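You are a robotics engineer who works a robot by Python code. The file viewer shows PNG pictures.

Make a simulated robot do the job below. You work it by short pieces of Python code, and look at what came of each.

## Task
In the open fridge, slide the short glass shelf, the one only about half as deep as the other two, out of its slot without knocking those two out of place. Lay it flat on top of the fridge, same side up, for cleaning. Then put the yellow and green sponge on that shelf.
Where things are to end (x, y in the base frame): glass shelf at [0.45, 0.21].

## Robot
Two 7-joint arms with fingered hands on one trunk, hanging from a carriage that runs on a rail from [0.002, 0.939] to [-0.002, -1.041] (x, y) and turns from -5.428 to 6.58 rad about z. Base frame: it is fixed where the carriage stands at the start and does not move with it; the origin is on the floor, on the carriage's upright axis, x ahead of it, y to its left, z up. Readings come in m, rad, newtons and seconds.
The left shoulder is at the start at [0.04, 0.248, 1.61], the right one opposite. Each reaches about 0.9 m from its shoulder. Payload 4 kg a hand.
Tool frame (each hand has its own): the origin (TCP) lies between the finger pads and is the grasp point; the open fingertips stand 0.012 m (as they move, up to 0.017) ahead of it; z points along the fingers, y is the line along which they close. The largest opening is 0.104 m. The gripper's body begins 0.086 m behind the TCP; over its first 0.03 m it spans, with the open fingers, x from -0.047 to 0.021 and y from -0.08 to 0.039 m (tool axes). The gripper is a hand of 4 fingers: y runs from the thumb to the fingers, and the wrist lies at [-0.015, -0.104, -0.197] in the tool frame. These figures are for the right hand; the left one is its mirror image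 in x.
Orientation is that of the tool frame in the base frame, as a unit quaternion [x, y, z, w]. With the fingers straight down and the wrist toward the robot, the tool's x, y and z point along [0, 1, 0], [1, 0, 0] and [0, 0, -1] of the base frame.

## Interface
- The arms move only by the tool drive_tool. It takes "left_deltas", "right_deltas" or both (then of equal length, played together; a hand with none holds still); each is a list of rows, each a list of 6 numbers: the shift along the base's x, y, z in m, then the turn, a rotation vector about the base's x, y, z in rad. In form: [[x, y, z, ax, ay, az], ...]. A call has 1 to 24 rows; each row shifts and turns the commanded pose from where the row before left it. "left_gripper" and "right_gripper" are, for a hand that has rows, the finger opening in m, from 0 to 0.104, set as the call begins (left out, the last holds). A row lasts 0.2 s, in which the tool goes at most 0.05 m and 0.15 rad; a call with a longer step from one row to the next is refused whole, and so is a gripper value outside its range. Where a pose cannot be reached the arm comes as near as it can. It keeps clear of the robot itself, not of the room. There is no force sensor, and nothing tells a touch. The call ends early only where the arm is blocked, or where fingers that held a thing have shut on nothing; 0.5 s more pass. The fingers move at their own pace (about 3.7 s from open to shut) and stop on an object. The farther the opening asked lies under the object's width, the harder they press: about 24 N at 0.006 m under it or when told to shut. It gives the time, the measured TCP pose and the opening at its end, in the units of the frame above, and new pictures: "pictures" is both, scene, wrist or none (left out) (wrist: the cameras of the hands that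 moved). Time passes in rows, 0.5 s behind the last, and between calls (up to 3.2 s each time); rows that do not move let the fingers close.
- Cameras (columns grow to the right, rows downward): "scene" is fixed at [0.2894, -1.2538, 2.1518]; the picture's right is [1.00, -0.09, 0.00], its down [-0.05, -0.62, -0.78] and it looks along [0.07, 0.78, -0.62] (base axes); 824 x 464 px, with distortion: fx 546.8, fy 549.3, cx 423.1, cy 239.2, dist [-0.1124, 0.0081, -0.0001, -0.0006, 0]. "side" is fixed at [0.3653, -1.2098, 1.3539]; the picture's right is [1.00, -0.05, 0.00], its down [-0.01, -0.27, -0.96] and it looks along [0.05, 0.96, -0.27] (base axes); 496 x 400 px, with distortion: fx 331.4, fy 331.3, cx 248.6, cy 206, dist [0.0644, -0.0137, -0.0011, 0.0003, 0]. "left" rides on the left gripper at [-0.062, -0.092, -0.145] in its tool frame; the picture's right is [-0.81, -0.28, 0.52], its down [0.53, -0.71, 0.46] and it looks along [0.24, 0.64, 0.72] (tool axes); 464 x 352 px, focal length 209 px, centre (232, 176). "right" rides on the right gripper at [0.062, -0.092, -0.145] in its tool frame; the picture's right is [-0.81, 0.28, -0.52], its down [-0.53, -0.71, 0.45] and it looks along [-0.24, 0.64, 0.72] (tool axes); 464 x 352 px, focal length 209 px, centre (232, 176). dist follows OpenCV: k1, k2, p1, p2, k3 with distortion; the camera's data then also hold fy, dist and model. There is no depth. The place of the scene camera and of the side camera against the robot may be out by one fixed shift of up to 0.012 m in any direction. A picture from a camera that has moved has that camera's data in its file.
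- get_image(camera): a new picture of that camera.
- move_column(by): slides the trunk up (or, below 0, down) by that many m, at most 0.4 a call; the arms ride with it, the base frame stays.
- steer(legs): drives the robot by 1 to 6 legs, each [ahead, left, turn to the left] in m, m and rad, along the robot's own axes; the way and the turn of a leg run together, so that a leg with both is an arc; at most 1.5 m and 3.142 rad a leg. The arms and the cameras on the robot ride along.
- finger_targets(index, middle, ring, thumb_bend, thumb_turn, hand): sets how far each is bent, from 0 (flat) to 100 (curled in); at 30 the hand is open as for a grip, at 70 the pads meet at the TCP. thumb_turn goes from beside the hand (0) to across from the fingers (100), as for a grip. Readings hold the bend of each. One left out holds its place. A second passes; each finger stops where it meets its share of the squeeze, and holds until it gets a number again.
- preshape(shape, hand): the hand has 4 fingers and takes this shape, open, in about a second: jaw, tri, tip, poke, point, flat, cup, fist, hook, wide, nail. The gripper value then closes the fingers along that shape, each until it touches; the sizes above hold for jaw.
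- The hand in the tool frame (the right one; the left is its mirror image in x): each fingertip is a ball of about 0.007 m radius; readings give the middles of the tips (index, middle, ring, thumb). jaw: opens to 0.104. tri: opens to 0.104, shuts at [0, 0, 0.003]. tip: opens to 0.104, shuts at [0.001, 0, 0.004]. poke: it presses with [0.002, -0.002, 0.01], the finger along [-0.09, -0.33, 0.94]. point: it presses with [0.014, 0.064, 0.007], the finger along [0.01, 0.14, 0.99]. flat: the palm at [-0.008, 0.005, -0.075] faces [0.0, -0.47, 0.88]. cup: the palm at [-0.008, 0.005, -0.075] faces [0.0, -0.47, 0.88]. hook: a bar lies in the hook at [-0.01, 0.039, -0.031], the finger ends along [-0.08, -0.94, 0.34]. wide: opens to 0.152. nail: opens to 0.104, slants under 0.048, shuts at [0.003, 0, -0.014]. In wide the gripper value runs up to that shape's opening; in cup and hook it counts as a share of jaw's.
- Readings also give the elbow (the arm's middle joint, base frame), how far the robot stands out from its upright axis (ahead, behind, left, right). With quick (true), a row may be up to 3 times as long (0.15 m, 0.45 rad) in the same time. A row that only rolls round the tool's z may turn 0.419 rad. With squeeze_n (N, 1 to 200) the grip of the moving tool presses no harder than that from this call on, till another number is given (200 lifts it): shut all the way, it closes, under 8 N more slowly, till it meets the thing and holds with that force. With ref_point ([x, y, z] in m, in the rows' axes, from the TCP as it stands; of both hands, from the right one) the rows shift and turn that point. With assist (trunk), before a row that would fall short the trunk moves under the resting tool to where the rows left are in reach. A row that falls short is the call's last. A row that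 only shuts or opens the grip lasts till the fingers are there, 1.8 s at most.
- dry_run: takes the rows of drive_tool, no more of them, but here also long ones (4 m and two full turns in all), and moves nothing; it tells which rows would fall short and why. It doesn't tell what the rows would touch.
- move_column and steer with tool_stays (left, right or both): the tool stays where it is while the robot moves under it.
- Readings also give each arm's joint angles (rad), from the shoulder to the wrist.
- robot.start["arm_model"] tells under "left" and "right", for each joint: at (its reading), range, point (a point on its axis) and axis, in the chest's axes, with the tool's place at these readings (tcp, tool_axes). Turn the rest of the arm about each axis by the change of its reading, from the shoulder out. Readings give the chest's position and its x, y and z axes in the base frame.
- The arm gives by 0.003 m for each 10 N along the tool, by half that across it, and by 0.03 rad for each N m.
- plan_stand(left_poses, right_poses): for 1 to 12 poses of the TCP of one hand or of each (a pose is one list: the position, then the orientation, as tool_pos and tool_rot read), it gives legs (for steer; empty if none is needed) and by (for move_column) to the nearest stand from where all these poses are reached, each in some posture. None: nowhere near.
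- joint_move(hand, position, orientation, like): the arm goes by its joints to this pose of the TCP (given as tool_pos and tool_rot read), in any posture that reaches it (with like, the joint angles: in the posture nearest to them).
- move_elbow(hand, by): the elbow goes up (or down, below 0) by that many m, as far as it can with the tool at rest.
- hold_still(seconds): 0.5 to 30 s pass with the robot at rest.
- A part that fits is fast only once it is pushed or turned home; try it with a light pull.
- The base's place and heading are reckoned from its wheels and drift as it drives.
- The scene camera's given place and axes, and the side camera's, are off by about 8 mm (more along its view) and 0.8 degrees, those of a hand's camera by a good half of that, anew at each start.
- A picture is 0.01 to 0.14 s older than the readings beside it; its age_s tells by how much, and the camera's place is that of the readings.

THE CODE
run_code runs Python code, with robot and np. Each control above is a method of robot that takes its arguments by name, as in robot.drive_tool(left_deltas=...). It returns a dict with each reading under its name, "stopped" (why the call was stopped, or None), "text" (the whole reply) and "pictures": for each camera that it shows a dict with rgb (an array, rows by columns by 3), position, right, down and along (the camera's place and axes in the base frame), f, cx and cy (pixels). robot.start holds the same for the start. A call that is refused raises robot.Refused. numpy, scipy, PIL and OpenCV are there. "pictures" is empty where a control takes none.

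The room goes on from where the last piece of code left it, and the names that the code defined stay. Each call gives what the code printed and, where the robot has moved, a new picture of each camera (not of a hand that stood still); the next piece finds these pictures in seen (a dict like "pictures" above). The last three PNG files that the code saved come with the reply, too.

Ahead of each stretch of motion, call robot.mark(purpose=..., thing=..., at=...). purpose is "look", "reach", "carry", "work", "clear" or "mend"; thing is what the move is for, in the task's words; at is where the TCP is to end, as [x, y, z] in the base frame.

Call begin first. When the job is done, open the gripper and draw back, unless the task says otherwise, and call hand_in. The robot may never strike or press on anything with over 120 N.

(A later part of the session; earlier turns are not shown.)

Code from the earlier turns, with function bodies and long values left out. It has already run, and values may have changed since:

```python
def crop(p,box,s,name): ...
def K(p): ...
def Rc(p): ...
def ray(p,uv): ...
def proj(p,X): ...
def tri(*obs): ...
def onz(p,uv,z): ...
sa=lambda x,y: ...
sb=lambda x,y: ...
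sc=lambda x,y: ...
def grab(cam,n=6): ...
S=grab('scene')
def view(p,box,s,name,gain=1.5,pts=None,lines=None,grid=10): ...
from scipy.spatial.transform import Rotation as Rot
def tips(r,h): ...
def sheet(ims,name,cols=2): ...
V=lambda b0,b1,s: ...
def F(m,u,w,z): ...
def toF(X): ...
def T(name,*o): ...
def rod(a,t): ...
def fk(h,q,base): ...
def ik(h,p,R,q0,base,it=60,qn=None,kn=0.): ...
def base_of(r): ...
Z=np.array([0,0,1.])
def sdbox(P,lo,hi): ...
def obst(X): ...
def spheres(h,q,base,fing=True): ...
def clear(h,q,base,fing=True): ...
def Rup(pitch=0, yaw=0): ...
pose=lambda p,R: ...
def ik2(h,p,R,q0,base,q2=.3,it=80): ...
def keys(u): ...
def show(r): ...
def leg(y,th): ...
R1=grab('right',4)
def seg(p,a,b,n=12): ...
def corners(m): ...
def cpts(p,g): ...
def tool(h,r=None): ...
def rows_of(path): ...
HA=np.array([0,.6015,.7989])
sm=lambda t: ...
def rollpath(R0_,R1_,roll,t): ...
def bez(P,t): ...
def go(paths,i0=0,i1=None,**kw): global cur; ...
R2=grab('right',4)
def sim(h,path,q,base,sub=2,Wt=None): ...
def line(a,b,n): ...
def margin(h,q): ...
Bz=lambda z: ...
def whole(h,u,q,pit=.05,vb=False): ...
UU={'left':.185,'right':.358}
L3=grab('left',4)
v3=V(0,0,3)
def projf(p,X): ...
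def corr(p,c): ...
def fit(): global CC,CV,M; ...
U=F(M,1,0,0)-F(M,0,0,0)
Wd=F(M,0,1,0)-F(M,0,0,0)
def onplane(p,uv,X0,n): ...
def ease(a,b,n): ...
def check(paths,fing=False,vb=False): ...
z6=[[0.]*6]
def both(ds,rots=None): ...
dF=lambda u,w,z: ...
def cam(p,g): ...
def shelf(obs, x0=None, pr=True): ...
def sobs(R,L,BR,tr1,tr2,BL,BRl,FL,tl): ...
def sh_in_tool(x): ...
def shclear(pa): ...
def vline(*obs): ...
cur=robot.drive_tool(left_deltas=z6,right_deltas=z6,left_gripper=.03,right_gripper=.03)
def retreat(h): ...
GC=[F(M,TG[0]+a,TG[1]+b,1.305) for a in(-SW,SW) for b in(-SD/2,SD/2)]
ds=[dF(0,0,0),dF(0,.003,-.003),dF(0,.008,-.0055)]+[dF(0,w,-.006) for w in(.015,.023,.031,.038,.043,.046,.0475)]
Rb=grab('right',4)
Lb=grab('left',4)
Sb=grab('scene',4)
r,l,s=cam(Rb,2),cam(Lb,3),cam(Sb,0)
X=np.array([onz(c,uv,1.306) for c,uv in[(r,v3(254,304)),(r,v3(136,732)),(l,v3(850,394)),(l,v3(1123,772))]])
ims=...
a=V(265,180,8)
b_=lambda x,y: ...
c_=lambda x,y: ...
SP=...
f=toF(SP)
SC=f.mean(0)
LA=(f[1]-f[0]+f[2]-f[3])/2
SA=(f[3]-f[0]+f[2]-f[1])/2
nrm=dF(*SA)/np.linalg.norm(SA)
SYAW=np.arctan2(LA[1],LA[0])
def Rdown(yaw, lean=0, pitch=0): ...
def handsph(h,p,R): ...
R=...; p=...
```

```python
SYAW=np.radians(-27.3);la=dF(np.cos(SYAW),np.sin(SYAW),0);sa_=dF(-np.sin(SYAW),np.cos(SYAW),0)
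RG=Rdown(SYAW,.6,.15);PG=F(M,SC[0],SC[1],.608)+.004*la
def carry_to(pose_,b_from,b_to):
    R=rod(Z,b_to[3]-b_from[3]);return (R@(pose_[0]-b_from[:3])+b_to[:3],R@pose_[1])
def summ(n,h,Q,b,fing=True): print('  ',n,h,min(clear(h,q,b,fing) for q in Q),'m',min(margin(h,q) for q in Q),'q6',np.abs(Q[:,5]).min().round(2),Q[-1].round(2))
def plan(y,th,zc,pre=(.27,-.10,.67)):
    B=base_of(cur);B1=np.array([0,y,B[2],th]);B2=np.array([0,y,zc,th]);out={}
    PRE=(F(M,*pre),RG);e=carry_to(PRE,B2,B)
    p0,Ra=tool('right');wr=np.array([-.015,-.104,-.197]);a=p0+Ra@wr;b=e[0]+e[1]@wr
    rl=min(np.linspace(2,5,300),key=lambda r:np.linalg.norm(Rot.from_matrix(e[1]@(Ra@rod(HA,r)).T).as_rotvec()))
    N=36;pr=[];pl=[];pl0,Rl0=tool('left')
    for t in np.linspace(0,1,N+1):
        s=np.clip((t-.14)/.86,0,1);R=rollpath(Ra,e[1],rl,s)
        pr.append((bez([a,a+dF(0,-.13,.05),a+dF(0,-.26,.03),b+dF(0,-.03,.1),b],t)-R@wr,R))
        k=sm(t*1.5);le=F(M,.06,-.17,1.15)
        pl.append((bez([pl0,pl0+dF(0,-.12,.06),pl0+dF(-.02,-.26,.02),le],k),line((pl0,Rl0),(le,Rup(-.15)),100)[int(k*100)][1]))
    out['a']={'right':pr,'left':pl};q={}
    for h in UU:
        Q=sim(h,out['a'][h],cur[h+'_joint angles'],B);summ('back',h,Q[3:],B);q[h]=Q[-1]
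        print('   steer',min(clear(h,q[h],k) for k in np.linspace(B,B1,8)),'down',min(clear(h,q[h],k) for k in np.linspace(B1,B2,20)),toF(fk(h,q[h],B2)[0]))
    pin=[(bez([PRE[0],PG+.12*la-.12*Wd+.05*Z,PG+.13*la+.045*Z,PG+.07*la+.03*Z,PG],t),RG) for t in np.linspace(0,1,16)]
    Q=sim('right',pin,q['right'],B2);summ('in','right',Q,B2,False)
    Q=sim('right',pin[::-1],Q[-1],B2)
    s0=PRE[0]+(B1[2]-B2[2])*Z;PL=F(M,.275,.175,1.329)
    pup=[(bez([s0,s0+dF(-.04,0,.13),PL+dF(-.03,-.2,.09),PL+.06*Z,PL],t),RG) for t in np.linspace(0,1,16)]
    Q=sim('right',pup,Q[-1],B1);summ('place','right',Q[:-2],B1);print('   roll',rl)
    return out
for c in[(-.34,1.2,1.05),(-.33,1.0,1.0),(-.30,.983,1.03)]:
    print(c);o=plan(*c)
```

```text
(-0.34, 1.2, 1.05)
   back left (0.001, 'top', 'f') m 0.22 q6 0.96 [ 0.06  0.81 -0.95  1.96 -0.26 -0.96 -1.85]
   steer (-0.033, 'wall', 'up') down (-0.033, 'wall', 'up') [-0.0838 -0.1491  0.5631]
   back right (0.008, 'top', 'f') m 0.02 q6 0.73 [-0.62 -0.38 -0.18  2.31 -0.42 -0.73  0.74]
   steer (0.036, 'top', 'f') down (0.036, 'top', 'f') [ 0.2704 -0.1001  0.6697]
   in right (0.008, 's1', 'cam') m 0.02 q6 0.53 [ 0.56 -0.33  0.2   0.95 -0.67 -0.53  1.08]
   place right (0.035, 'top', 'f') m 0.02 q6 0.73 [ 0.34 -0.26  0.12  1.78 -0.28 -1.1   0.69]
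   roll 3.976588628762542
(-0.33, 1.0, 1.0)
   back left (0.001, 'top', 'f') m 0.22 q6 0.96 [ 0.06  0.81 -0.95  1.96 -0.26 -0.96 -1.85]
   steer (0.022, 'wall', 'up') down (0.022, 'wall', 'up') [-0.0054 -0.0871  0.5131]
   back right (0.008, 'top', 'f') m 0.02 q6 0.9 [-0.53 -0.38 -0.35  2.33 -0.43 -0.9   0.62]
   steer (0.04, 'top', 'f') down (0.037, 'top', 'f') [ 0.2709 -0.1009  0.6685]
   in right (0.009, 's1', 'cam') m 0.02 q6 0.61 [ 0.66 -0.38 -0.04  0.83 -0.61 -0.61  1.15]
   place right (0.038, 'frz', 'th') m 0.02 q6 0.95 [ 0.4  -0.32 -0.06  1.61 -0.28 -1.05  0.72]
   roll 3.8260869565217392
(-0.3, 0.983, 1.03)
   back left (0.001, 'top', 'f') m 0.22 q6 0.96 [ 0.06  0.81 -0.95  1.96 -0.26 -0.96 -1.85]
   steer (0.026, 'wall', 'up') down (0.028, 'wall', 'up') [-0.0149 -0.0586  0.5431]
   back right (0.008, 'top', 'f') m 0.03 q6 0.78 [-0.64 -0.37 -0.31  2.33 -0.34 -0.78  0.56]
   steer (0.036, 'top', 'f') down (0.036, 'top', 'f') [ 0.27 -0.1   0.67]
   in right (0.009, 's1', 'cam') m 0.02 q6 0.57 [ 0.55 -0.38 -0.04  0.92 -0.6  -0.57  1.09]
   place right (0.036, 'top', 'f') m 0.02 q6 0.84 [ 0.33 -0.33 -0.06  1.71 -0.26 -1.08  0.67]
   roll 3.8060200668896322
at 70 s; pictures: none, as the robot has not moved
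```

```python
def plan(y,th,zc,pre=(.27,-.11,.645),q2=.15):
    B=base_of(cur);B1=np.array([0,y,B[2],th]);B2=np.array([0,y,zc,th]);out={}
    PRE=(F(M,*pre),RG);e=carry_to(PRE,B2,B)
    p0,Ra=tool('right');wr=np.array([-.015,-.104,-.197]);a=p0+Ra@wr
    N=16;pr=[];pl=[];pl0,Rl0=tool('left');Rm=Rup(-.2)@rod(HA,1.1);m=a+dF(-.01,-.25,-.13)
    for t in np.linspace(0,1,N+1):
        s=np.clip((t-.25)/.75,0,1);R=rollpath(Ra,Rm,1.1,s);k=.5*t+.5*sm(t)
        pr.append((bez([a,a+dF(0,-.06,.05),a+dF(0,-.24,.05),m],k)-R@wr,R))
        le=F(M,.13,-.2,1.02)
        pl.append((bez([pl0,pl0+dF(0,-.07,.06),pl0+dF(0,-.22,.06),le+dF(0,.04,.15),le],t),rod(Z,-.3*s)@Rl0))
    out['a']={'right':pr,'left':pl};q={}
    for h in UU:
        Q=sim(h,out['a'][h],cur[h+'_joint angles'],B);summ('back',h,Q[3:],B);q[h]=Q[-1]
        if h=='right':
            g,er=ik2(h,*e,[-.3,.2,-.8,2.2,-.3,-1.2,1.],B,q2=q2);summ('joint',h,np.linspace(q[h],g,20),B);q[h]=g;out['g']=g;out['e']=e;print('   ',er,toF(e[0]))
        print('   steer',min(clear(h,q[h],k) for k in np.linspace(B,B1,8)),'down',min(clear(h,q[h],k) for k in np.linspace(B1,B2,20)),toF(fk(h,q[h],B2)[0]))
    pin=[(bez([PRE[0],PG+.13*la-.12*Wd+.025*Z,PG+.14*la+.015*Z,PG+.08*la+.008*Z,PG],t),RG) for t in np.linspace(0,1,16)]
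    Q=sim('right',pin,q['right'],B2);summ('in','right',Q,B2,False)
    Q=sim('right',pin[::-1],Q[-1],B2)
    s0=PRE[0]+(B1[2]-B2[2])*Z;PL=F(M,.275,.175,1.329)
    pup=[(bez([s0,s0+dF(-.04,0,.13),PL+dF(-.03,-.2,.09),PL+.06*Z,PL],t),RG) for t in np.linspace(0,1,16)]
    Q=sim('right',pup,Q[-1],B1);summ('place','right',Q[:-2],B1)
    return out
for c in[(-.30,.983,1.02),(-.33,1.1,1.02)]:
    print(c);o=plan(*c)
check(o['a'],True,True)
```

```text
(-0.3, 0.983, 1.02)
   back left (0.024, 'top', 'f') m 0.31 q6 0.82 [ 0.15  0.62 -1.07  1.62  0.11 -0.82 -2.33]
   steer (0.057, 'L', 'th') down (0.057, 'L', 'th') [ 0.0551 -0.0887  0.4031]
   back right (0.012, 'top', 'f') m 0.21 q6 1.42 [ 0.1   0.33 -0.8   2.07 -0.25 -1.42 -1.16]
   joint right (0.108, 'door', 'up') m 0.2 q6 0.94 [-0.47  0.14 -0.48  2.32 -0.49 -0.94  1.21]
    5.317728538817186e-07 [ 0.3449 -0.2212  1.2619]
   steer (0.046, 'top', 'f') down (0.046, 'top', 'f') [ 0.27  -0.11   0.645]
   in right (0.021, 's1', 'cam') m 0.18 q6 0.68 [ 0.59 -0.22 -0.37  0.96 -0.43 -0.68  1.31]
   place right (0.038, 'frz', 'th') m 0.1 q6 0.93 [ 0.37 -0.1  -0.24  1.71 -0.16 -1.13  0.9 ]
(-0.33, 1.1, 1.02)
   back left (0.024, 'top', 'f') m 0.31 q6 0.82 [ 0.15  0.62 -1.07  1.62  0.11 -0.82 -2.33]
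   steer (0.051, 'wall', 'up') down (0.051, 'wall', 'up') [ 0.0242 -0.1336  0.4031]
   back right (0.012, 'top', 'f') m 0.21 q6 1.42 [ 0.1   0.33 -0.8   2.07 -0.25 -1.42 -1.16]
   joint right (0.108, 'door', 'up') m 0.2 q6 0.98 [-0.45  0.15 -0.44  2.31 -0.54 -0.98  1.3 ]
    6.448249256653506e-06 [ 0.3769 -0.2052  1.2619]
   steer (0.046, 'top', 'f') down (0.046, 'top', 'f') [ 0.27  -0.11   0.645]
   in right (0.021, 's1', 'cam') m 0.2 q6 0.7 [ 0.61 -0.14 -0.33  0.95 -0.43 -0.7   1.37]
   place right (0.038, 'frz', 'th') m 0.11 q6 0.97 [ 0.38 -0.02 -0.18  1.71 -0.16 -1.14  0.97]
right 16 step 0.025 0.094 (-0.006, 'top', 'f') margin 0.21 [ 0.1   0.33 -0.8   2.07 -0.25 -1.42 -1.16]
    [0.365 0.075 1.358] [ 0.87  0.23 -0.8   1.4   0.43 -1.55 -2.42] (-0.006, 'top', 'f')
    [0.365 0.068 1.363] [ 0.86  0.24 -0.79  1.44  0.43 -1.57 -2.41] (-0.0, 'top', 'f')
    [0.365 0.057 1.369] [ 0.85  0.25 -0.79  1.49  0.43 -1.6  -2.4 ] (0.006, 'top', 'f')
    [0.365 0.043 1.375] [ 0.83  0.27 -0.79  1.56  0.43 -1.64 -2.38] (0.012, 'top', 'f')
    [0.365 0.026 1.381] [ 0.81  0.29 -0.79  1.64  0.43 -1.68 -2.35] (0.018, 'top', 'f')
    [0.368 0.007 1.387] [ 0.77  0.3  -0.77  1.72  0.4  -1.72 -2.25] (0.026, 'top', 'f')
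    [ 0.371 -0.014  1.39 ] [ 0.72  0.3  -0.76  1.81  0.36 -1.75 -2.14] (0.04, 'top', 'f')
    [ 0.374 -0.037  1.39 ] [ 0.66  0.31 -0.75  1.9   0.32 -1.78 -2.04] (0.056, 'top', 'f')
    [ 0.376 -0.061  1.386] [ 0.6   0.32 -0.75  1.99  0.26 -1.8  -1.94] (0.072, 'top', 'f')
    [ 0.378 -0.084  1.378] [ 0.54  0.33 -0.76  2.06  0.2  -1.8  -1.83] (0.07, 'door', 'up')
    [ 0.379 -0.105  1.366] [ 0.46  0.33 -0.77  2.11  0.14 -1.79 -1.74] (0.07, 'door', 'up')
    [ 0.38  -0.123  1.349] [ 0.39  0.34 -0.78  2.15  0.07 -1.75 -1.64] (0.073, 'door', 'up')
    [ 0.38  -0.138  1.329] [ 0.32  0.35 -0.79  2.17 -0.01 -1.7  -1.54] (0.077, 'door', 'up')
    [ 0.38  -0.148  1.307] [ 0.25  0.35 -0.81  2.16 -0.08 -1.64 -1.45] (0.084, 'door', 'up')
    [ 0.38  -0.155  1.284] [ 0.19  0.35 -0.81  2.14 -0.14 -1.56 -1.35] (0.091, 'door', 'up')
    [ 0.38  -0.158  1.263] [ 0.14  0.34 -0.81  2.11 -0.2  -1.49 -1.26] (0.099, 'door', 'up')
    [ 0.379 -0.159  1.244] [ 0.1   0.33 -0.8   2.07 -0.25 -1.42 -1.16] (0.108, 'door', 'up')
left 16 step 0.044 0.025 (-0.006, 'top', 'f') margin 0.31 [ 0.15  0.62 -1.07  1.62  0.11 -0.82 -2.33]
    [0.112 0.076 1.357] [ 0.87  0.36 -0.79  1.45  0.55 -1.51 -2.5 ] (-0.006, 'top', 'f')
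    [0.112 0.056 1.37 ] [ 0.85  0.4  -0.78  1.55  0.56 -1.56 -2.47] (0.007, 'top', 'f')
    [0.112 0.035 1.38 ] [ 0.82  0.43 -0.77  1.65  0.57 -1.61 -2.43] (0.017, 'top', 'f')
    [0.113 0.011 1.385] [ 0.79  0.46 -0.76  1.75  0.57 -1.66 -2.4 ] (0.024, 'top', 'f')
    [ 0.113 -0.012  1.385] [ 0.75  0.5  -0.76  1.84  0.57 -1.69 -2.36] (0.039, 'top', 'f')
    [ 0.114 -0.036  1.379] [ 0.7   0.54 -0.76  1.93  0.57 -1.69 -2.35] (0.056, 'top', 'f')
    [ 0.115 -0.059  1.367] [ 0.64  0.57 -0.76  2.01  0.57 -1.68 -2.33] (0.075, 'top', 'f')
    [ 0.116 -0.081  1.35 ] [ 0.58  0.61 -0.78  2.07  0.55 -1.65 -2.32] (0.095, 'top', 'f')
    [ 0.118 -0.101  1.326] [ 0.51  0.65 -0.8   2.12  0.52 -1.6  -2.32] (0.098, 'top', 'th')
    [ 0.12  -0.119  1.298] [ 0.45  0.69 -0.83  2.14  0.47 -1.53 -2.31] (0.095, 'top', 'th')
    [ 0.121 -0.134  1.265] [ 0.38  0.71 -0.86  2.13  0.42 -1.45 -2.31] (0.091, 'wall', 'up')
    [ 0.123 -0.148  1.227] [ 0.32  0.73 -0.9   2.1   0.36 -1.35 -2.31] (0.08, 'wall', 'up')
    [ 0.125 -0.161  1.187] [ 0.27  0.73 -0.94  2.04  0.3  -1.25 -2.31] (0.073, 'wall', 'up')
    [ 0.127 -0.171  1.144] [ 0.23  0.71 -0.98  1.96  0.24 -1.14 -2.32] (0.07, 'wall', 'up')
    [ 0.129 -0.181  1.102] [ 0.19  0.69 -1.01  1.86  0.19 -1.03 -2.32] (0.071, 'wall', 'up')
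    [ 0.13  -0.19   1.059] [ 0.17  0.65 -1.04  1.74  0.15 -0.93 -2.33] (0.076, 'wall', 'up')
    [ 0.13 -0.2   1.02] [ 0.15  0.62 -1.07  1.62  0.11 -0.82 -2.33] (0.083, 'wall', 'up')
at 70 s; pictures: none, as the robot has not moved
```

```python
o=plan(-.32,1.05,1.02)
robot.mark(purpose='clear',thing='short glass shelf',at=[float(v) for v in o['a']['right'][-1][0]])
if go(o['a'],right_gripper=.096):
    robot.mark(purpose='reach',thing='yellow and green sponge',at=[float(v) for v in PG])
    ps=pose(*o['e']);cur=robot.joint_move(hand='right',position=ps[:3],orientation=ps[3:],like=[float(v) for v in o['g']]);show(cur)
    B=base_of(cur);B1=np.array([0,-.32,B[2],1.05])
    c=min(clear(h,cur[h+'_joint angles'],k) for h in UU for k in np.linspace(B,B1,8));print(c)
    if cur['stopped'] is None and c[0]>.035:
        cur=robot.steer(legs=[leg(-.322,1.052)]);show(cur)
        B=base_of(cur);c=min(clear(h,cur[h+'_joint angles'],Bz(z)) for h in UU for z in np.linspace(1.64,1.0,25));print(c)
        if cur['stopped'] is None and c[0]>.03:
            cur=robot.move_column(by=-.4)
            if cur['stopped'] is None: cur=robot.move_column(by=-.216)
            show(cur)
Rb=grab('right',4)
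view(Rb,(0,0,464,352),3,'a.png',1.8,grid=20,pts=np.vstack([proj(cam(Rb,2),SP),cpts(Rb,2)]))
```

```text
back left (0.024, 'top', 'f') m 0.31 q6 0.82 [ 0.15  0.62 -1.07  1.62  0.11 -0.82 -2.33]
   steer (0.065, 'wall', 'up') down (0.065, 'wall', 'up') [ 0.0387 -0.116   0.4031]
   back right (0.012, 'top', 'f') m 0.21 q6 1.42 [ 0.1   0.33 -0.8   2.07 -0.25 -1.42 -1.16]
   joint right (0.108, 'door', 'up') m 0.21 q6 0.96 [-0.45  0.15 -0.46  2.31 -0.52 -0.96  1.26]
    5.20558967178491e-07 [ 0.3612 -0.2094  1.2619]
   steer (0.046, 'top', 'f') down (0.046, 'top', 'f') [ 0.27  -0.11   0.645]
   in right (0.021, 's1', 'cam') m 0.21 q6 0.69 [ 0.61 -0.18 -0.35  0.93 -0.44 -0.69  1.36]
   place right (0.038, 'frz', 'th') m 0.11 q6 0.96 [ 0.38 -0.06 -0.21  1.7  -0.16 -1.13  0.95]
t 73.3 stopped None base [-0.0015 -0.4342  1.6367  0.9834] [0.0017, -0.4359, 0.985] [-0.758, 0.005]
left F [ 0.132  -0.2003  1.0199] y [-0.125 -0.418 -0.9  ] z [ 0.27   0.858 -0.436] open 0.0915 
   q [0.145, 0.616, -1.065, 1.628, 0.084, -0.815, -2.313] elb [-0.2914, -0.1258, 1.3592] (0.082, 'wall', 'up')
right F [ 0.3797 -0.1607  1.243 ] y [-0.713  0.135 -0.688] z [ 0.54   0.732 -0.415] open 0.0947 
   q [0.106, 0.342, -0.812, 2.073, -0.25, -1.424, -1.14] elb [0.3339, -0.5445, 1.3247] (0.105, 'door', 'up')
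t 76.7 stopped None base [-0.0016 -0.4344  1.6361  0.9834] [0.0017, -0.4359, 0.985] [-0.758, 0.005]
left F [ 0.1303 -0.2012  1.0208] y [-0.125 -0.419 -0.899] z [ 0.268  0.858 -0.438] open 0.0915 
   q [0.145, 0.618, -1.066, 1.632, 0.087, -0.819, -2.314] elb [-0.2969, -0.1275, 1.3625] (0.081, 'wall', 'up')
right F [ 0.3618 -0.2106  1.2634] y [0.508 0.849 0.145] z [-0.423  0.392 -0.817] open 0.0947 
   q [-0.408, 0.218, -0.494, 2.314, -0.511, -1.007, 1.333] elb [0.2186, -0.6544, 1.3331] (0.14, 'door', 'f')
(0.047, 'top', 'f')
t 78.2 stopped None base [ 0.0004 -0.3183  1.6362  1.0465] [0.0016, -0.319, 1.045] [-0.758, 0.005]
left F [ 0.0405 -0.1149  1.021 ] y [-0.098 -0.426 -0.899] z [ 0.216  0.873 -0.437] open 0.0915 
   q [0.145, 0.618, -1.066, 1.632, 0.087, -0.819, -2.314] elb [-0.3103, -0.0291, 1.3619] (0.064, 'wall', 'up')
right F [ 0.2701 -0.1088  1.2631] y [0.452 0.88  0.148] z [-0.446  0.366 -0.817] open 0.0947 
   q [-0.408, 0.218, -0.494, 2.313, -0.511, -1.007, 1.332] elb [0.2334, -0.5274, 1.333] (0.045, 'top', 'f')
(0.045, 'top', 'f')
t 86.9 stopped None base [ 0.0012 -0.317   1.0189  1.0466] [0.0016, -0.3185, 1.045] [-0.142, 0.621]
left F [ 0.0404 -0.1158  0.4045] y [-0.099 -0.429 -0.898] z [ 0.214  0.872 -0.44 ] open 0.0915 
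   q [0.143, 0.618, -1.065, 1.635, 0.087, -0.82, -2.316] elb [-0.3087, -0.027, 0.7454] (0.065, 'wall', 'up')
right F [ 0.2698 -0.1096  0.6477] y [0.452 0.88  0.148] z [-0.446  0.366 -0.817] open 0.0947 
   q [-0.408, 0.218, -0.494, 2.314, -0.511, -1.007, 1.33] elb [0.231, -0.5246, 0.7162] (0.118, 'bin2', 'up')
at 87 s; pictures: scene, right, left, side, a.png
```

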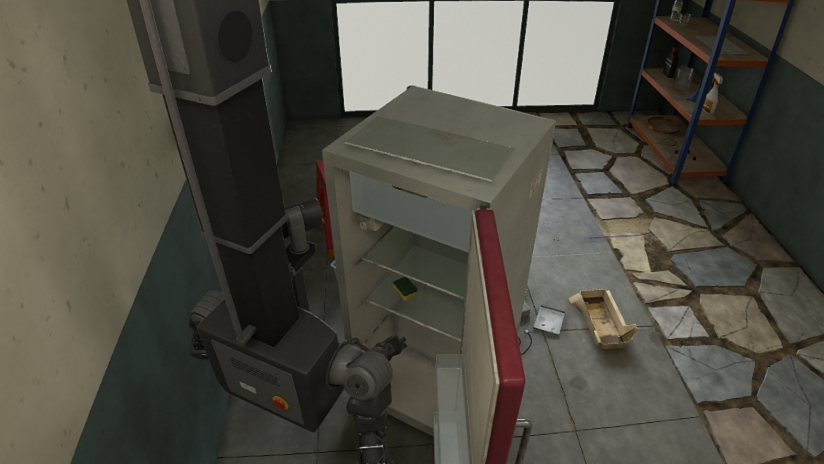

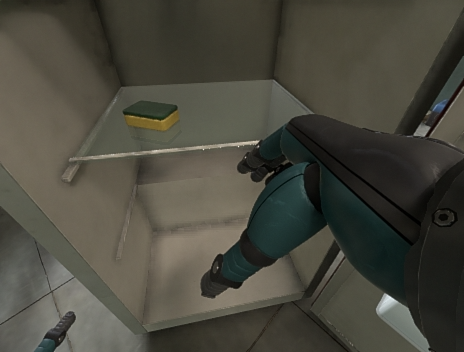

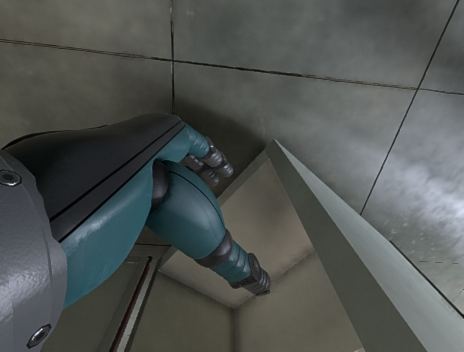

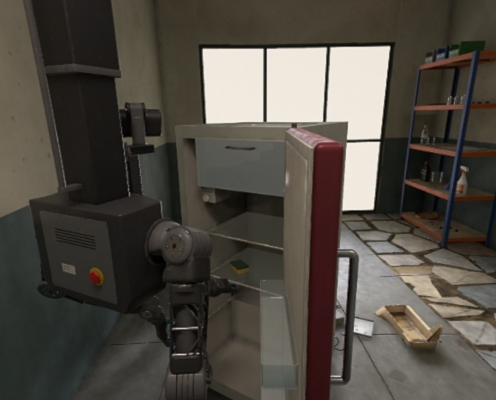

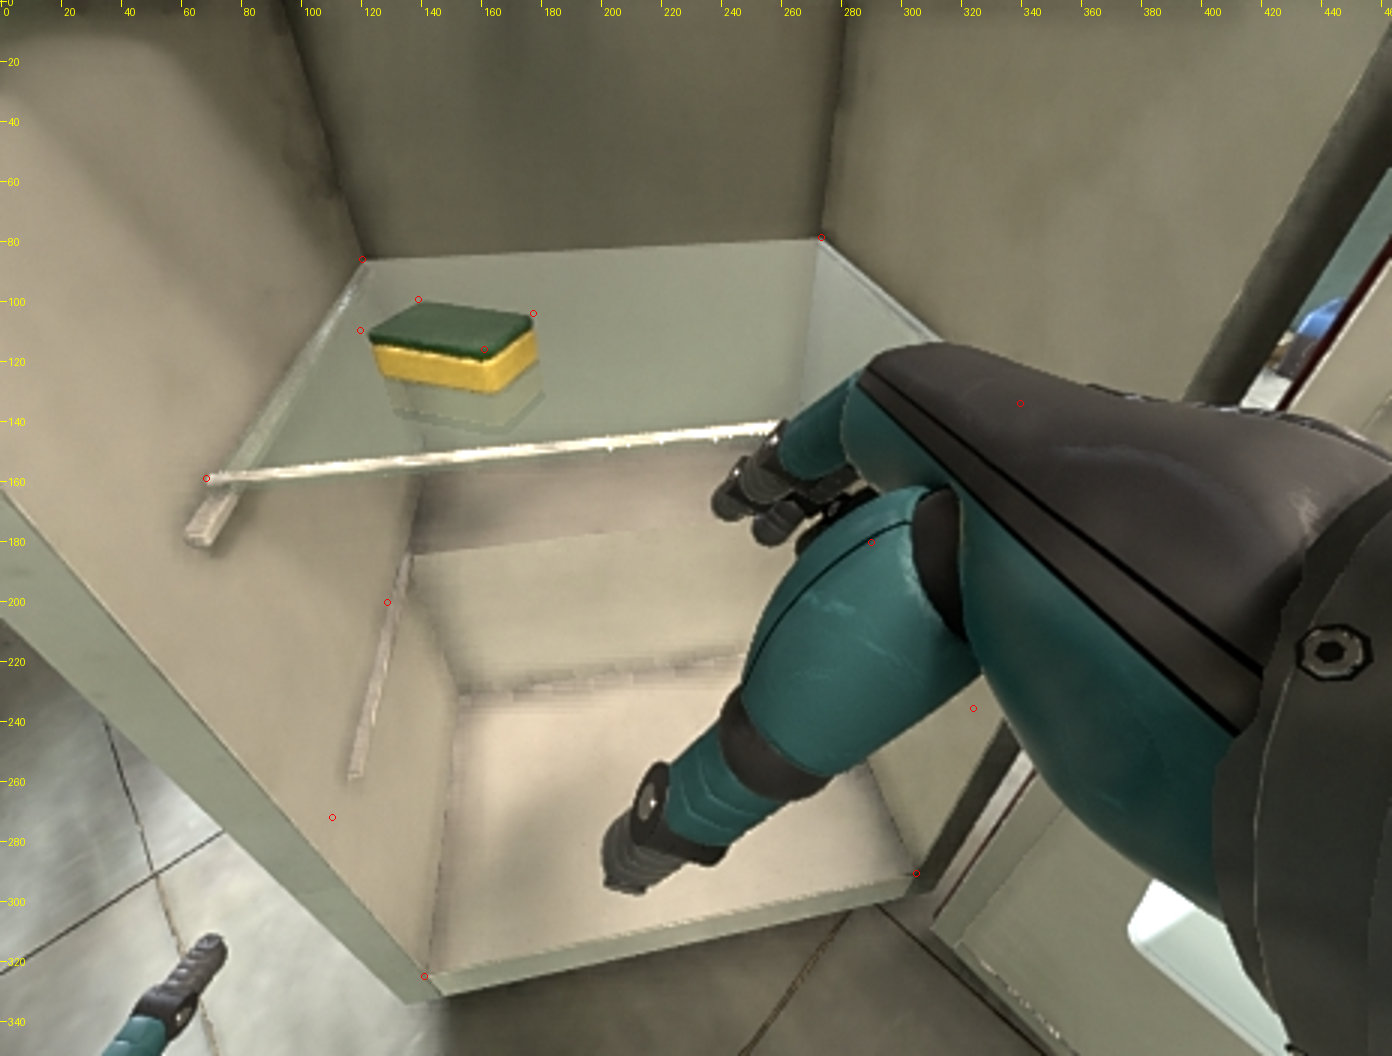

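```python
PG=F(M,SC[0],SC[1]-.001,.6085)+.003*la
p0,R0_=tool('right');ts=.25*np.linspace(0,1,21)+.75*sm(np.linspace(0,1,21))
pin=[(bez([p0,PG+.13*la-.12*Wd+.025*Z,PG+.15*la+.012*sa_+.012*Z,PG+.09*la+.004*sa_+.008*Z,PG],t),line((p0,R0_),(p0,RG),100)[int(t*100)][1]) for t in ts]
check({'right':pin})
ft=np.array(cur['right_fingertips']);S0=F(M,SC[0],SC[1],0)
Q=sim('right',pin,cur['right_joint angles'],base_of(cur))
for (p,R),q in zip(pin[8:],Q[8:]):
    X=p+ft@R.T;g=np.stack([(X-S0)@la,(X-S0)@sa_,X[:,2]],-1)
    print(toF(p).round(3),(X[:,2]-.585).round(3),(sdbox(g,[-.0475,-.033,.585],[.0475,.033,.616])-.007).round(3),clear('right',q,base_of(cur),False))
print(robot.dry_run(right_deltas=rows_of(pin))['text'])
```

```text
right 20 step 0.028 0.0 (0.021, 's1', 'cam') margin 0.2 [ 0.61 -0.15 -0.42  0.95 -0.41 -0.71  1.39]
[0.277 0.073 0.629] [0.052 0.042 0.037 0.033] [0.113 0.125 0.14  0.15 ] (0.065, 'bin2', 'up')
[0.274 0.098 0.626] [0.049 0.04  0.034 0.03 ] [0.099 0.111 0.126 0.126] (0.06, 'bin2', 'fore')
[0.269 0.121 0.624] [0.047 0.037 0.031 0.028] [0.084 0.096 0.111 0.104] (0.055, 'bin2', 'fore')
[0.262 0.14  0.621] [0.044 0.035 0.029 0.025] [0.068 0.081 0.096 0.084] (0.049, 's1', 'cam')
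[0.252 0.157 0.619] [0.042 0.033 0.027 0.023] [0.053 0.065 0.08  0.065] (0.037, 's1', 'cam')
[0.241 0.171 0.617] [0.04  0.031 0.025 0.021] [0.038 0.051 0.065 0.047] (0.028, 's1', 'cam')
[0.228 0.182 0.615] [0.039 0.029 0.023 0.019] [0.025 0.037 0.051 0.031] (0.023, 's1', 'cam')
[0.214 0.191 0.614] [0.037 0.027 0.021 0.018] [0.017 0.025 0.037 0.018] (0.021, 's1', 'cam')
[0.2   0.199 0.612] [0.035 0.026 0.02  0.016] [0.015 0.018 0.025 0.014] (0.021, 's1', 'cam')
[0.187 0.205 0.611] [0.034 0.024 0.019 0.015] [0.015 0.017 0.018 0.014] (0.022, 's1', 'cam')
[0.176 0.211 0.61 ] [0.033 0.023 0.018 0.014] [0.014 0.016 0.016 0.015] (0.023, 's1', 'cam')
[0.167 0.215 0.609] [0.032 0.022 0.017 0.013] [0.014 0.016 0.016 0.015] (0.024, 's1', 'cam')
[0.161 0.218 0.608] [0.032 0.022 0.016 0.013] [0.014 0.015 0.016 0.016] (0.024, 's1', 'fore')
every row is in reach
right fingertips at the last pose, as now bent (base frame): [[0.423, 0.352, 0.615], [0.43, 0.34, 0.606], [0.438, 0.327, 0.6], [0.329, 0.296, 0.596]]
at 87 s; pictures: scene, side
```

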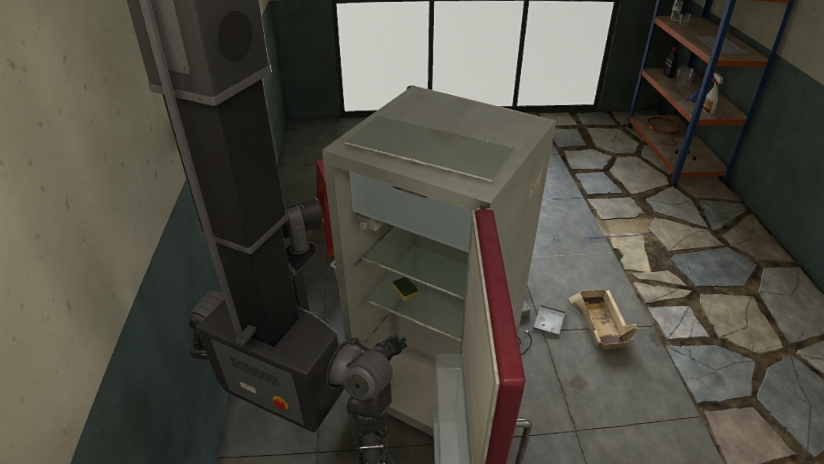

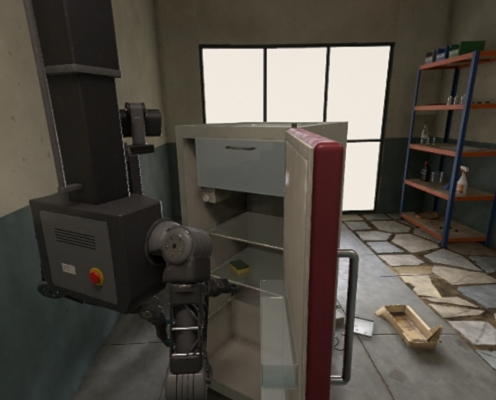

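```python
pin=[(p+.0015*t*Z,R) for (p,R),t in zip(pin,ts)]
go({'right':pin});print(toF(tips(cur,'right')))
Rb=grab('right',4);Sb=grab('scene',4);Db=grab('side',4)
view(Rb,(0,0,464,352),3,'a.png',1.8,grid=20,pts=proj(cam(Rb,2),SP))
sheet([view(Sb,(350,230,470,340),5,None,2.2),view(Db,(180,210,300,320),5,None,2.2)],'b.png')
```

```text
t 91.4 stopped None base [ 0.0012 -0.317   1.0193  1.0466] [0.0016, -0.3185, 1.045] [-0.142, 0.621]
left F [ 0.0405 -0.1159  0.404 ] y [-0.098 -0.426 -0.899] z [ 0.216  0.873 -0.437] open 0.0915 
   q [0.143, 0.616, -1.065, 1.632, 0.086, -0.819, -2.316] elb [-0.3087, -0.027, 0.7454] (0.065, 'wall', 'up')
right F [0.1611 0.2188 0.6086] y [0.451 0.88  0.146] z [-0.446  0.364 -0.818] open 0.0947 
   q [0.703, -0.024, -0.693, 0.937, -0.257, -0.749, 1.588] elb [0.3239, -0.1983, 0.7874] (-0.002, 's2', 'th')
[[0.1799 0.2705 0.6166]
 [0.1927 0.266  0.6069]
 [0.2063 0.2593 0.6011]
 [0.1346 0.171  0.5978]]
at 91 s; pictures: scene, right, side, a.png, b.png
```

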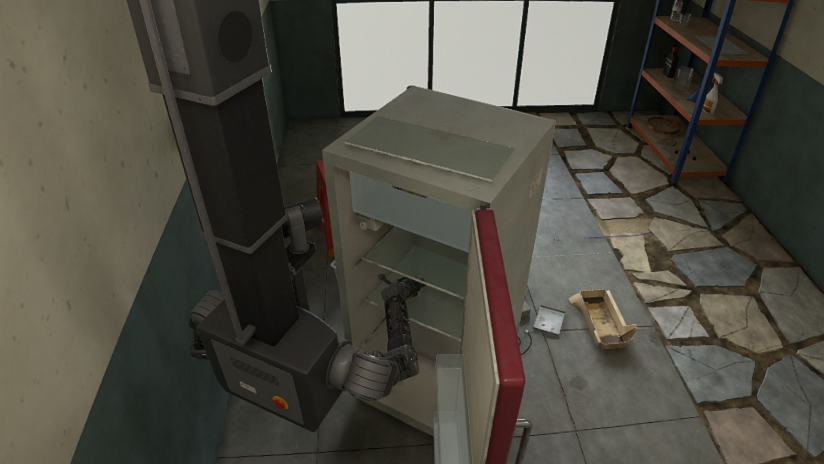

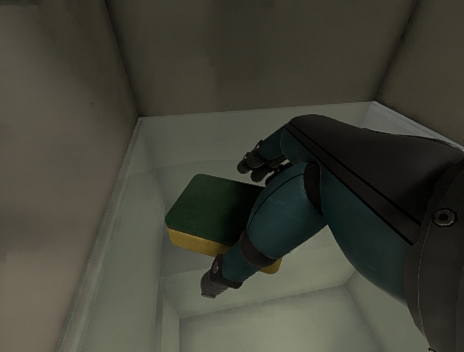

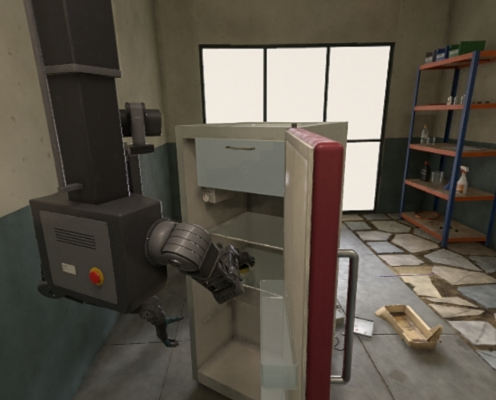

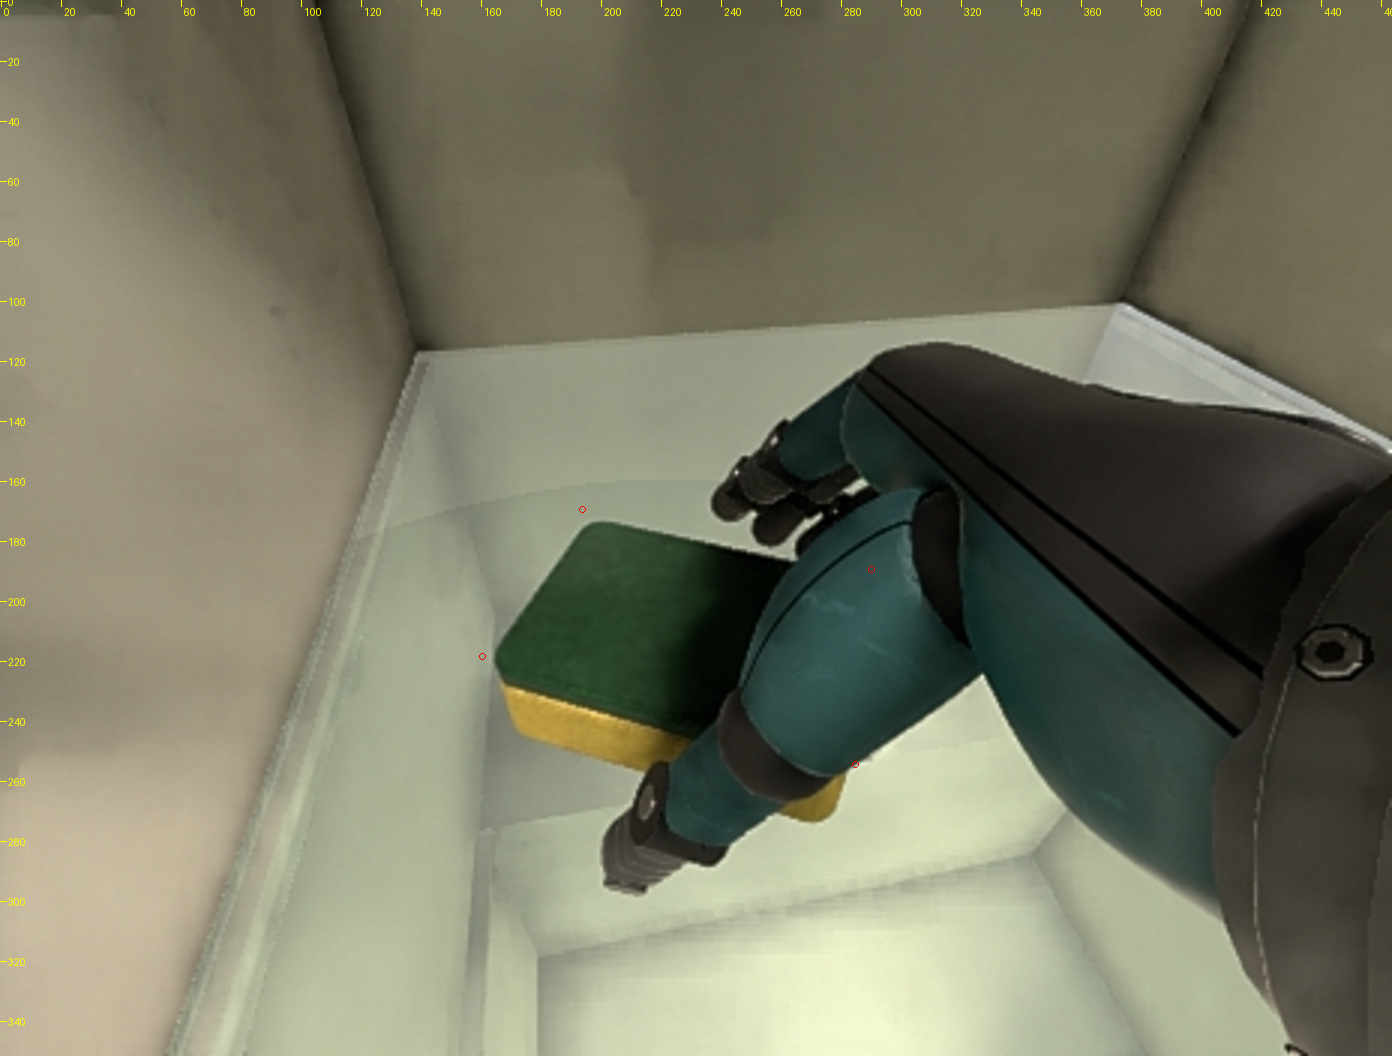

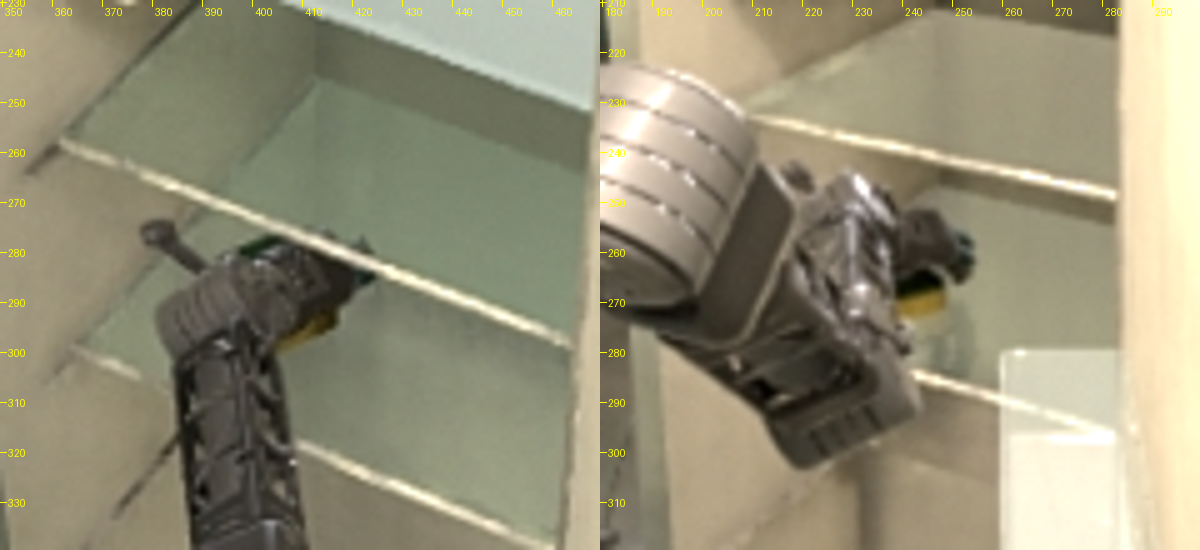

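```python
cur=robot.drive_tool(right_deltas=z6*2,right_gripper=.054,squeeze_n=9);show(cur);print(toF(tips(cur,'right')),cur['right_fingertips'])
Rb=grab('right',4)
view(Rb,(120,110,360,310),5,'a.png',1.8,grid=20,pts=proj(cam(Rb,2),SP))
```

```text
t 93.8 stopped None base [ 0.0013 -0.3168  1.0193  1.0466] [0.0016, -0.3185, 1.045] [-0.142, 0.621]
left F [ 0.0403 -0.1156  0.4041] y [-0.099 -0.428 -0.899] z [ 0.215  0.872 -0.439] open 0.0915 
   q [0.143, 0.616, -1.065, 1.632, 0.086, -0.819, -2.316] elb [-0.3087, -0.027, 0.7454] (0.065, 'wall', 'up')
right F [0.1615 0.2186 0.6085] y [0.45  0.881 0.148] z [-0.446  0.366 -0.817] open 0.0484 
   q [0.702, -0.021, -0.693, 0.941, -0.257, -0.749, 1.588] elb [0.3247, -0.1994, 0.7876] (-0.002, 's2', 'th')
[[0.1692 0.2488 0.6139]
 [0.1813 0.2443 0.6035]
 [0.1955 0.2335 0.5968]
 [0.1438 0.1906 0.6006]] [[0.0061, 0.0309, 0.0032], [-0.0104, 0.0308, 0.0046], [-0.0283, 0.0267, -0.0002], [0.0009, -0.0338, 0.0041]]
at 94 s; pictures: scene, right, side, a.png
```

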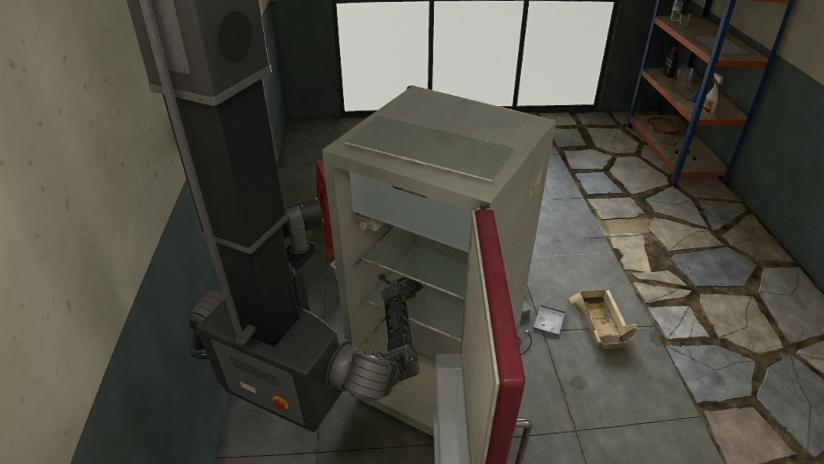

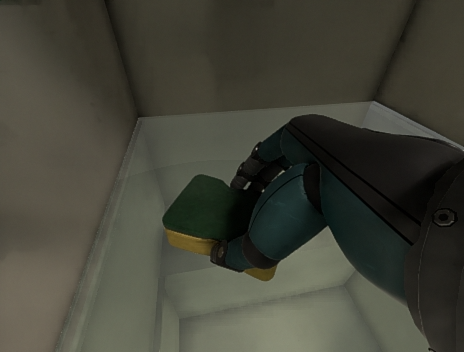

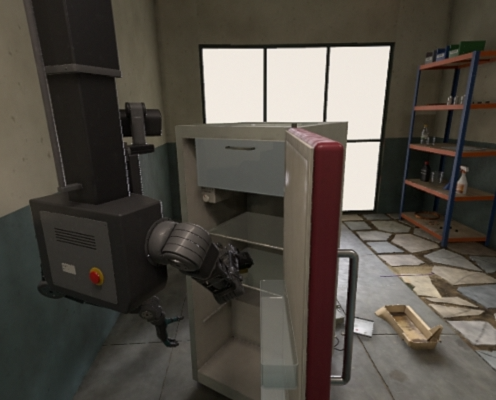

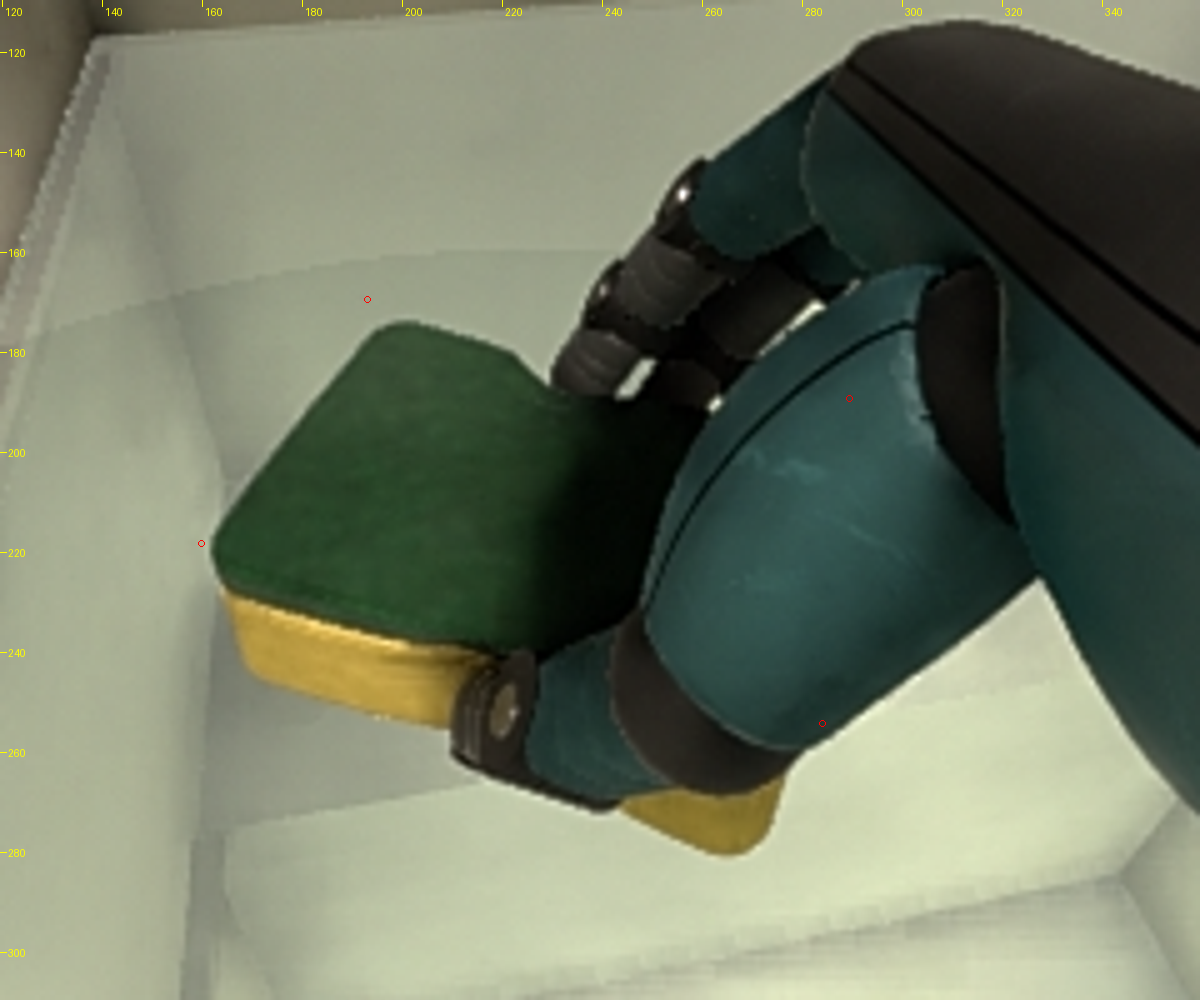

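```python
PL=F(M,.278,.175,1.305+.0235+.001)
robot.mark(purpose='carry',thing='yellow and green sponge',at=[float(v) for v in PL])
p0,R0_=tool('right');e=F(M,.25,-.105,.655)
pout=[(p0,R0_),(p0+.003*Z,R0_)]+[(bez([p0+dF(0,-.002,.007),p0+dF(.005,-.03,.016),p0+dF(.05,-.16,.025),e],t),R0_) for t in .4*np.linspace(0,1,14)+.6*sm(np.linspace(0,1,14))]
check({'right':pout})
Q=sim('right',pout,cur['right_joint angles'],base_of(cur));assert min(clear('right',q,base_of(cur),False) for q in Q)[0]>.015
go({'right':pout})
B=base_of(cur);print(min(clear(h,cur[h+'_joint angles'],Bz(z)) for h in UU for z in np.linspace(1.64,1.0,25)))
```

```text
right 15 step 0.04 0.0 (0.013, 'bin2', 'up') margin 0.21 [-0.12  0.48 -0.76  2.3  -0.5  -1.23  1.66]
Traceback (most recent call last):
  File "code48", line 7, in <module>
    Q=sim('right',pout,cur['right_joint angles'],base_of(cur));assert min(clear('right',q,base_of(cur),False) for q in Q)[0]>.015
                                                                      ^^^^^^^^^^^^^^^^^^^^^^^^^^^^^^^^^^^^^^^^^^^^^^^^^^^^^^^^^^^
AssertionError
at 94 s; pictures: none, as the robot has not moved
```

```python
B=base_of(cur)
def mkout(u,z,dy):
    e=F(M,u,-.10,z)
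    return [(p0,R0_),(p0+.003*Z,R0_)]+[(bez([p0+dF(0,-.002,.007),p0+dF(0,-.03,.016),p0+dF((u-.16)/2,-.16,.025),e],t),rod(Z,dy*sm(t))@R0_) for t in .4*np.linspace(0,1,14)+.6*sm(np.linspace(0,1,14))]
for u,z,dy in[(.17,.655,0),(.17,.70,0),(.17,.70,-.2),(.2,.70,-.3),(.17,.7,.2)]:
    pa=mkout(u,z,dy);Q=sim('right',pa,cur['right_joint angles'],B);c=[clear('right',q,B,False) for q in Q]
    print(u,z,dy,min(c),min([k for k in c if k[1][0] in'bd']+[(9,)]),Q[-1].round(2),min(clear('right',Q[-1],Bz(z)) for z in np.linspace(1.64,1.0,25)))
print(fk('right',cur['right_joint angles'],B)[2][3])
for q2 in(-.1,-.2):
    q,_=ik2('right',p0,R0_,cur['right_joint angles'],B,q2=q2);Q=sim('right',mkout(.22,.66,0),q,B);c=[clear('right',k,B,False) for k in Q]
    print(q.round(2),fk('right',q,B)[2][3],min([k for k in c if k[1][0] in'bd']+[(9,)]))
```

```text
0.17 0.655 0 (0.014, 's1', 'cam') (0.043, 'bin2', 'up') [ 0.    0.27 -0.91  2.14 -0.6  -1.32  1.66] (0.036, 'top', 'f')
0.17 0.7 0 (0.014, 's1', 'cam') (0.042, 'bin2', 'up') [ 0.05  0.24 -0.91  2.23 -0.56 -1.44  1.59] (0.036, 'top', 'f')
0.17 0.7 -0.2 (0.014, 's1', 'cam') (0.055, 'bin2', 'up') [ 0.05  0.13 -0.95  2.15 -0.74 -1.57  1.7 ] (0.041, 'top', 'f')
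0.2 0.7 -0.3 (0.014, 's1', 'cam') (0.062, 'bin2', 'up') [ 0.02  0.15 -0.93  2.19 -0.79 -1.62  1.73] (0.045, 'top', 'f')
0.17 0.7 0.2 (0.014, 's1', 'cam') (0.017, 'bin2', 'up') [ 0.08  0.36 -0.87  2.27 -0.35 -1.3   1.48] (0.023, 'bin2', 'up')
[ 0.3272 -0.1964  0.7872]
[ 0.63 -0.12 -0.47  0.95 -0.37 -0.72  1.43] [ 0.2961 -0.1969  0.7769] (0.102, 'bin2', 'up')
[ 0.6  -0.2  -0.32  0.95 -0.45 -0.69  1.31] [ 0.2729 -0.1943  0.7746] (0.153, 'bin2', 'up')
at 94 s; pictures: none, as the robot has not moved
```

```python
e=F(M,.2,-.105,.69)
pout=[(p0,R0_),(p0+.003*Z,R0_)]+[(bez([p0+dF(0,-.002,.007),p0+dF(0,-.03,.011),p0+dF(.02,-.16,.018),e],t),rod(Z,-.3*sm(t))@R0_) for t in .4*np.linspace(0,1,14)+.6*sm(np.linspace(0,1,14))]
check({'right':pout})
ok=go({'right':pout})
B=base_of(cur);c=min(clear(h,cur[h+'_joint angles'],Bz(z)) for h in UU for z in np.linspace(1.64,1.0,25));print(c)
im=robot.get_image(camera='right')['pictures']['right']['rgb'].astype(float);px=im[200:215,185:205].mean((0,1));print(px)
if ok and c[0]>.03 and px[1]>1.4*px[0]:
    cur=robot.move_column(by=.4)
    if cur['stopped'] is None: cur=robot.move_column(by=.215)
    show(cur)
```

```text
right 15 step 0.04 0.045 (0.016, 's1', 'cam') margin 0.34 [-0.01  0.16 -0.93  2.18 -0.8  -1.6   1.76]
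t 97.4 stopped None base [ 0.0012 -0.3169  1.0194  1.0466] [0.0016, -0.3185, 1.045] [-0.142, 0.621]
left F [ 0.0403 -0.1157  0.404 ] y [-0.099 -0.428 -0.899] z [ 0.215  0.872 -0.439] open 0.0915 
   q [0.143, 0.616, -1.065, 1.63, 0.086, -0.817, -2.316] elb [-0.3087, -0.027, 0.7454] (0.065, 'wall', 'up')
right F [ 0.2003 -0.1053  0.6908] y [0.691 0.709 0.144] z [-0.322  0.48  -0.816] open 0.0486 
   q [0.108, 0.241, -1.007, 2.176, -0.714, -1.682, 1.847] elb [0.3077, -0.3917, 0.7051] (0.057, 'bin2', 'up')
(0.048, 'top', 'f')
[38.13 57.52 36.7 ]
t 105.9 stopped None base [-0.     -0.3193  1.635   1.0466] [0.0016, -0.3185, 1.045] [-0.757, 0.006]
left F [ 0.0409 -0.1166  1.019 ] y [-0.098 -0.428 -0.899] z [ 0.211  0.873 -0.439] open 0.0915 
   q [0.143, 0.616, -1.065, 1.632, 0.086, -0.819, -2.314] elb [-0.3113, -0.028, 1.3613] (0.064, 'wall', 'up')
right F [ 0.2002 -0.1046  1.3045] y [0.69  0.71  0.146] z [-0.319  0.478 -0.819] open 0.0486 
   q [0.113, 0.239, -1.011, 2.173, -0.71, -1.686, 1.848] elb [0.3056, -0.3898, 1.3169] (0.052, 'top', 'f')
at 106 s; pictures: scene, right, left, side
```

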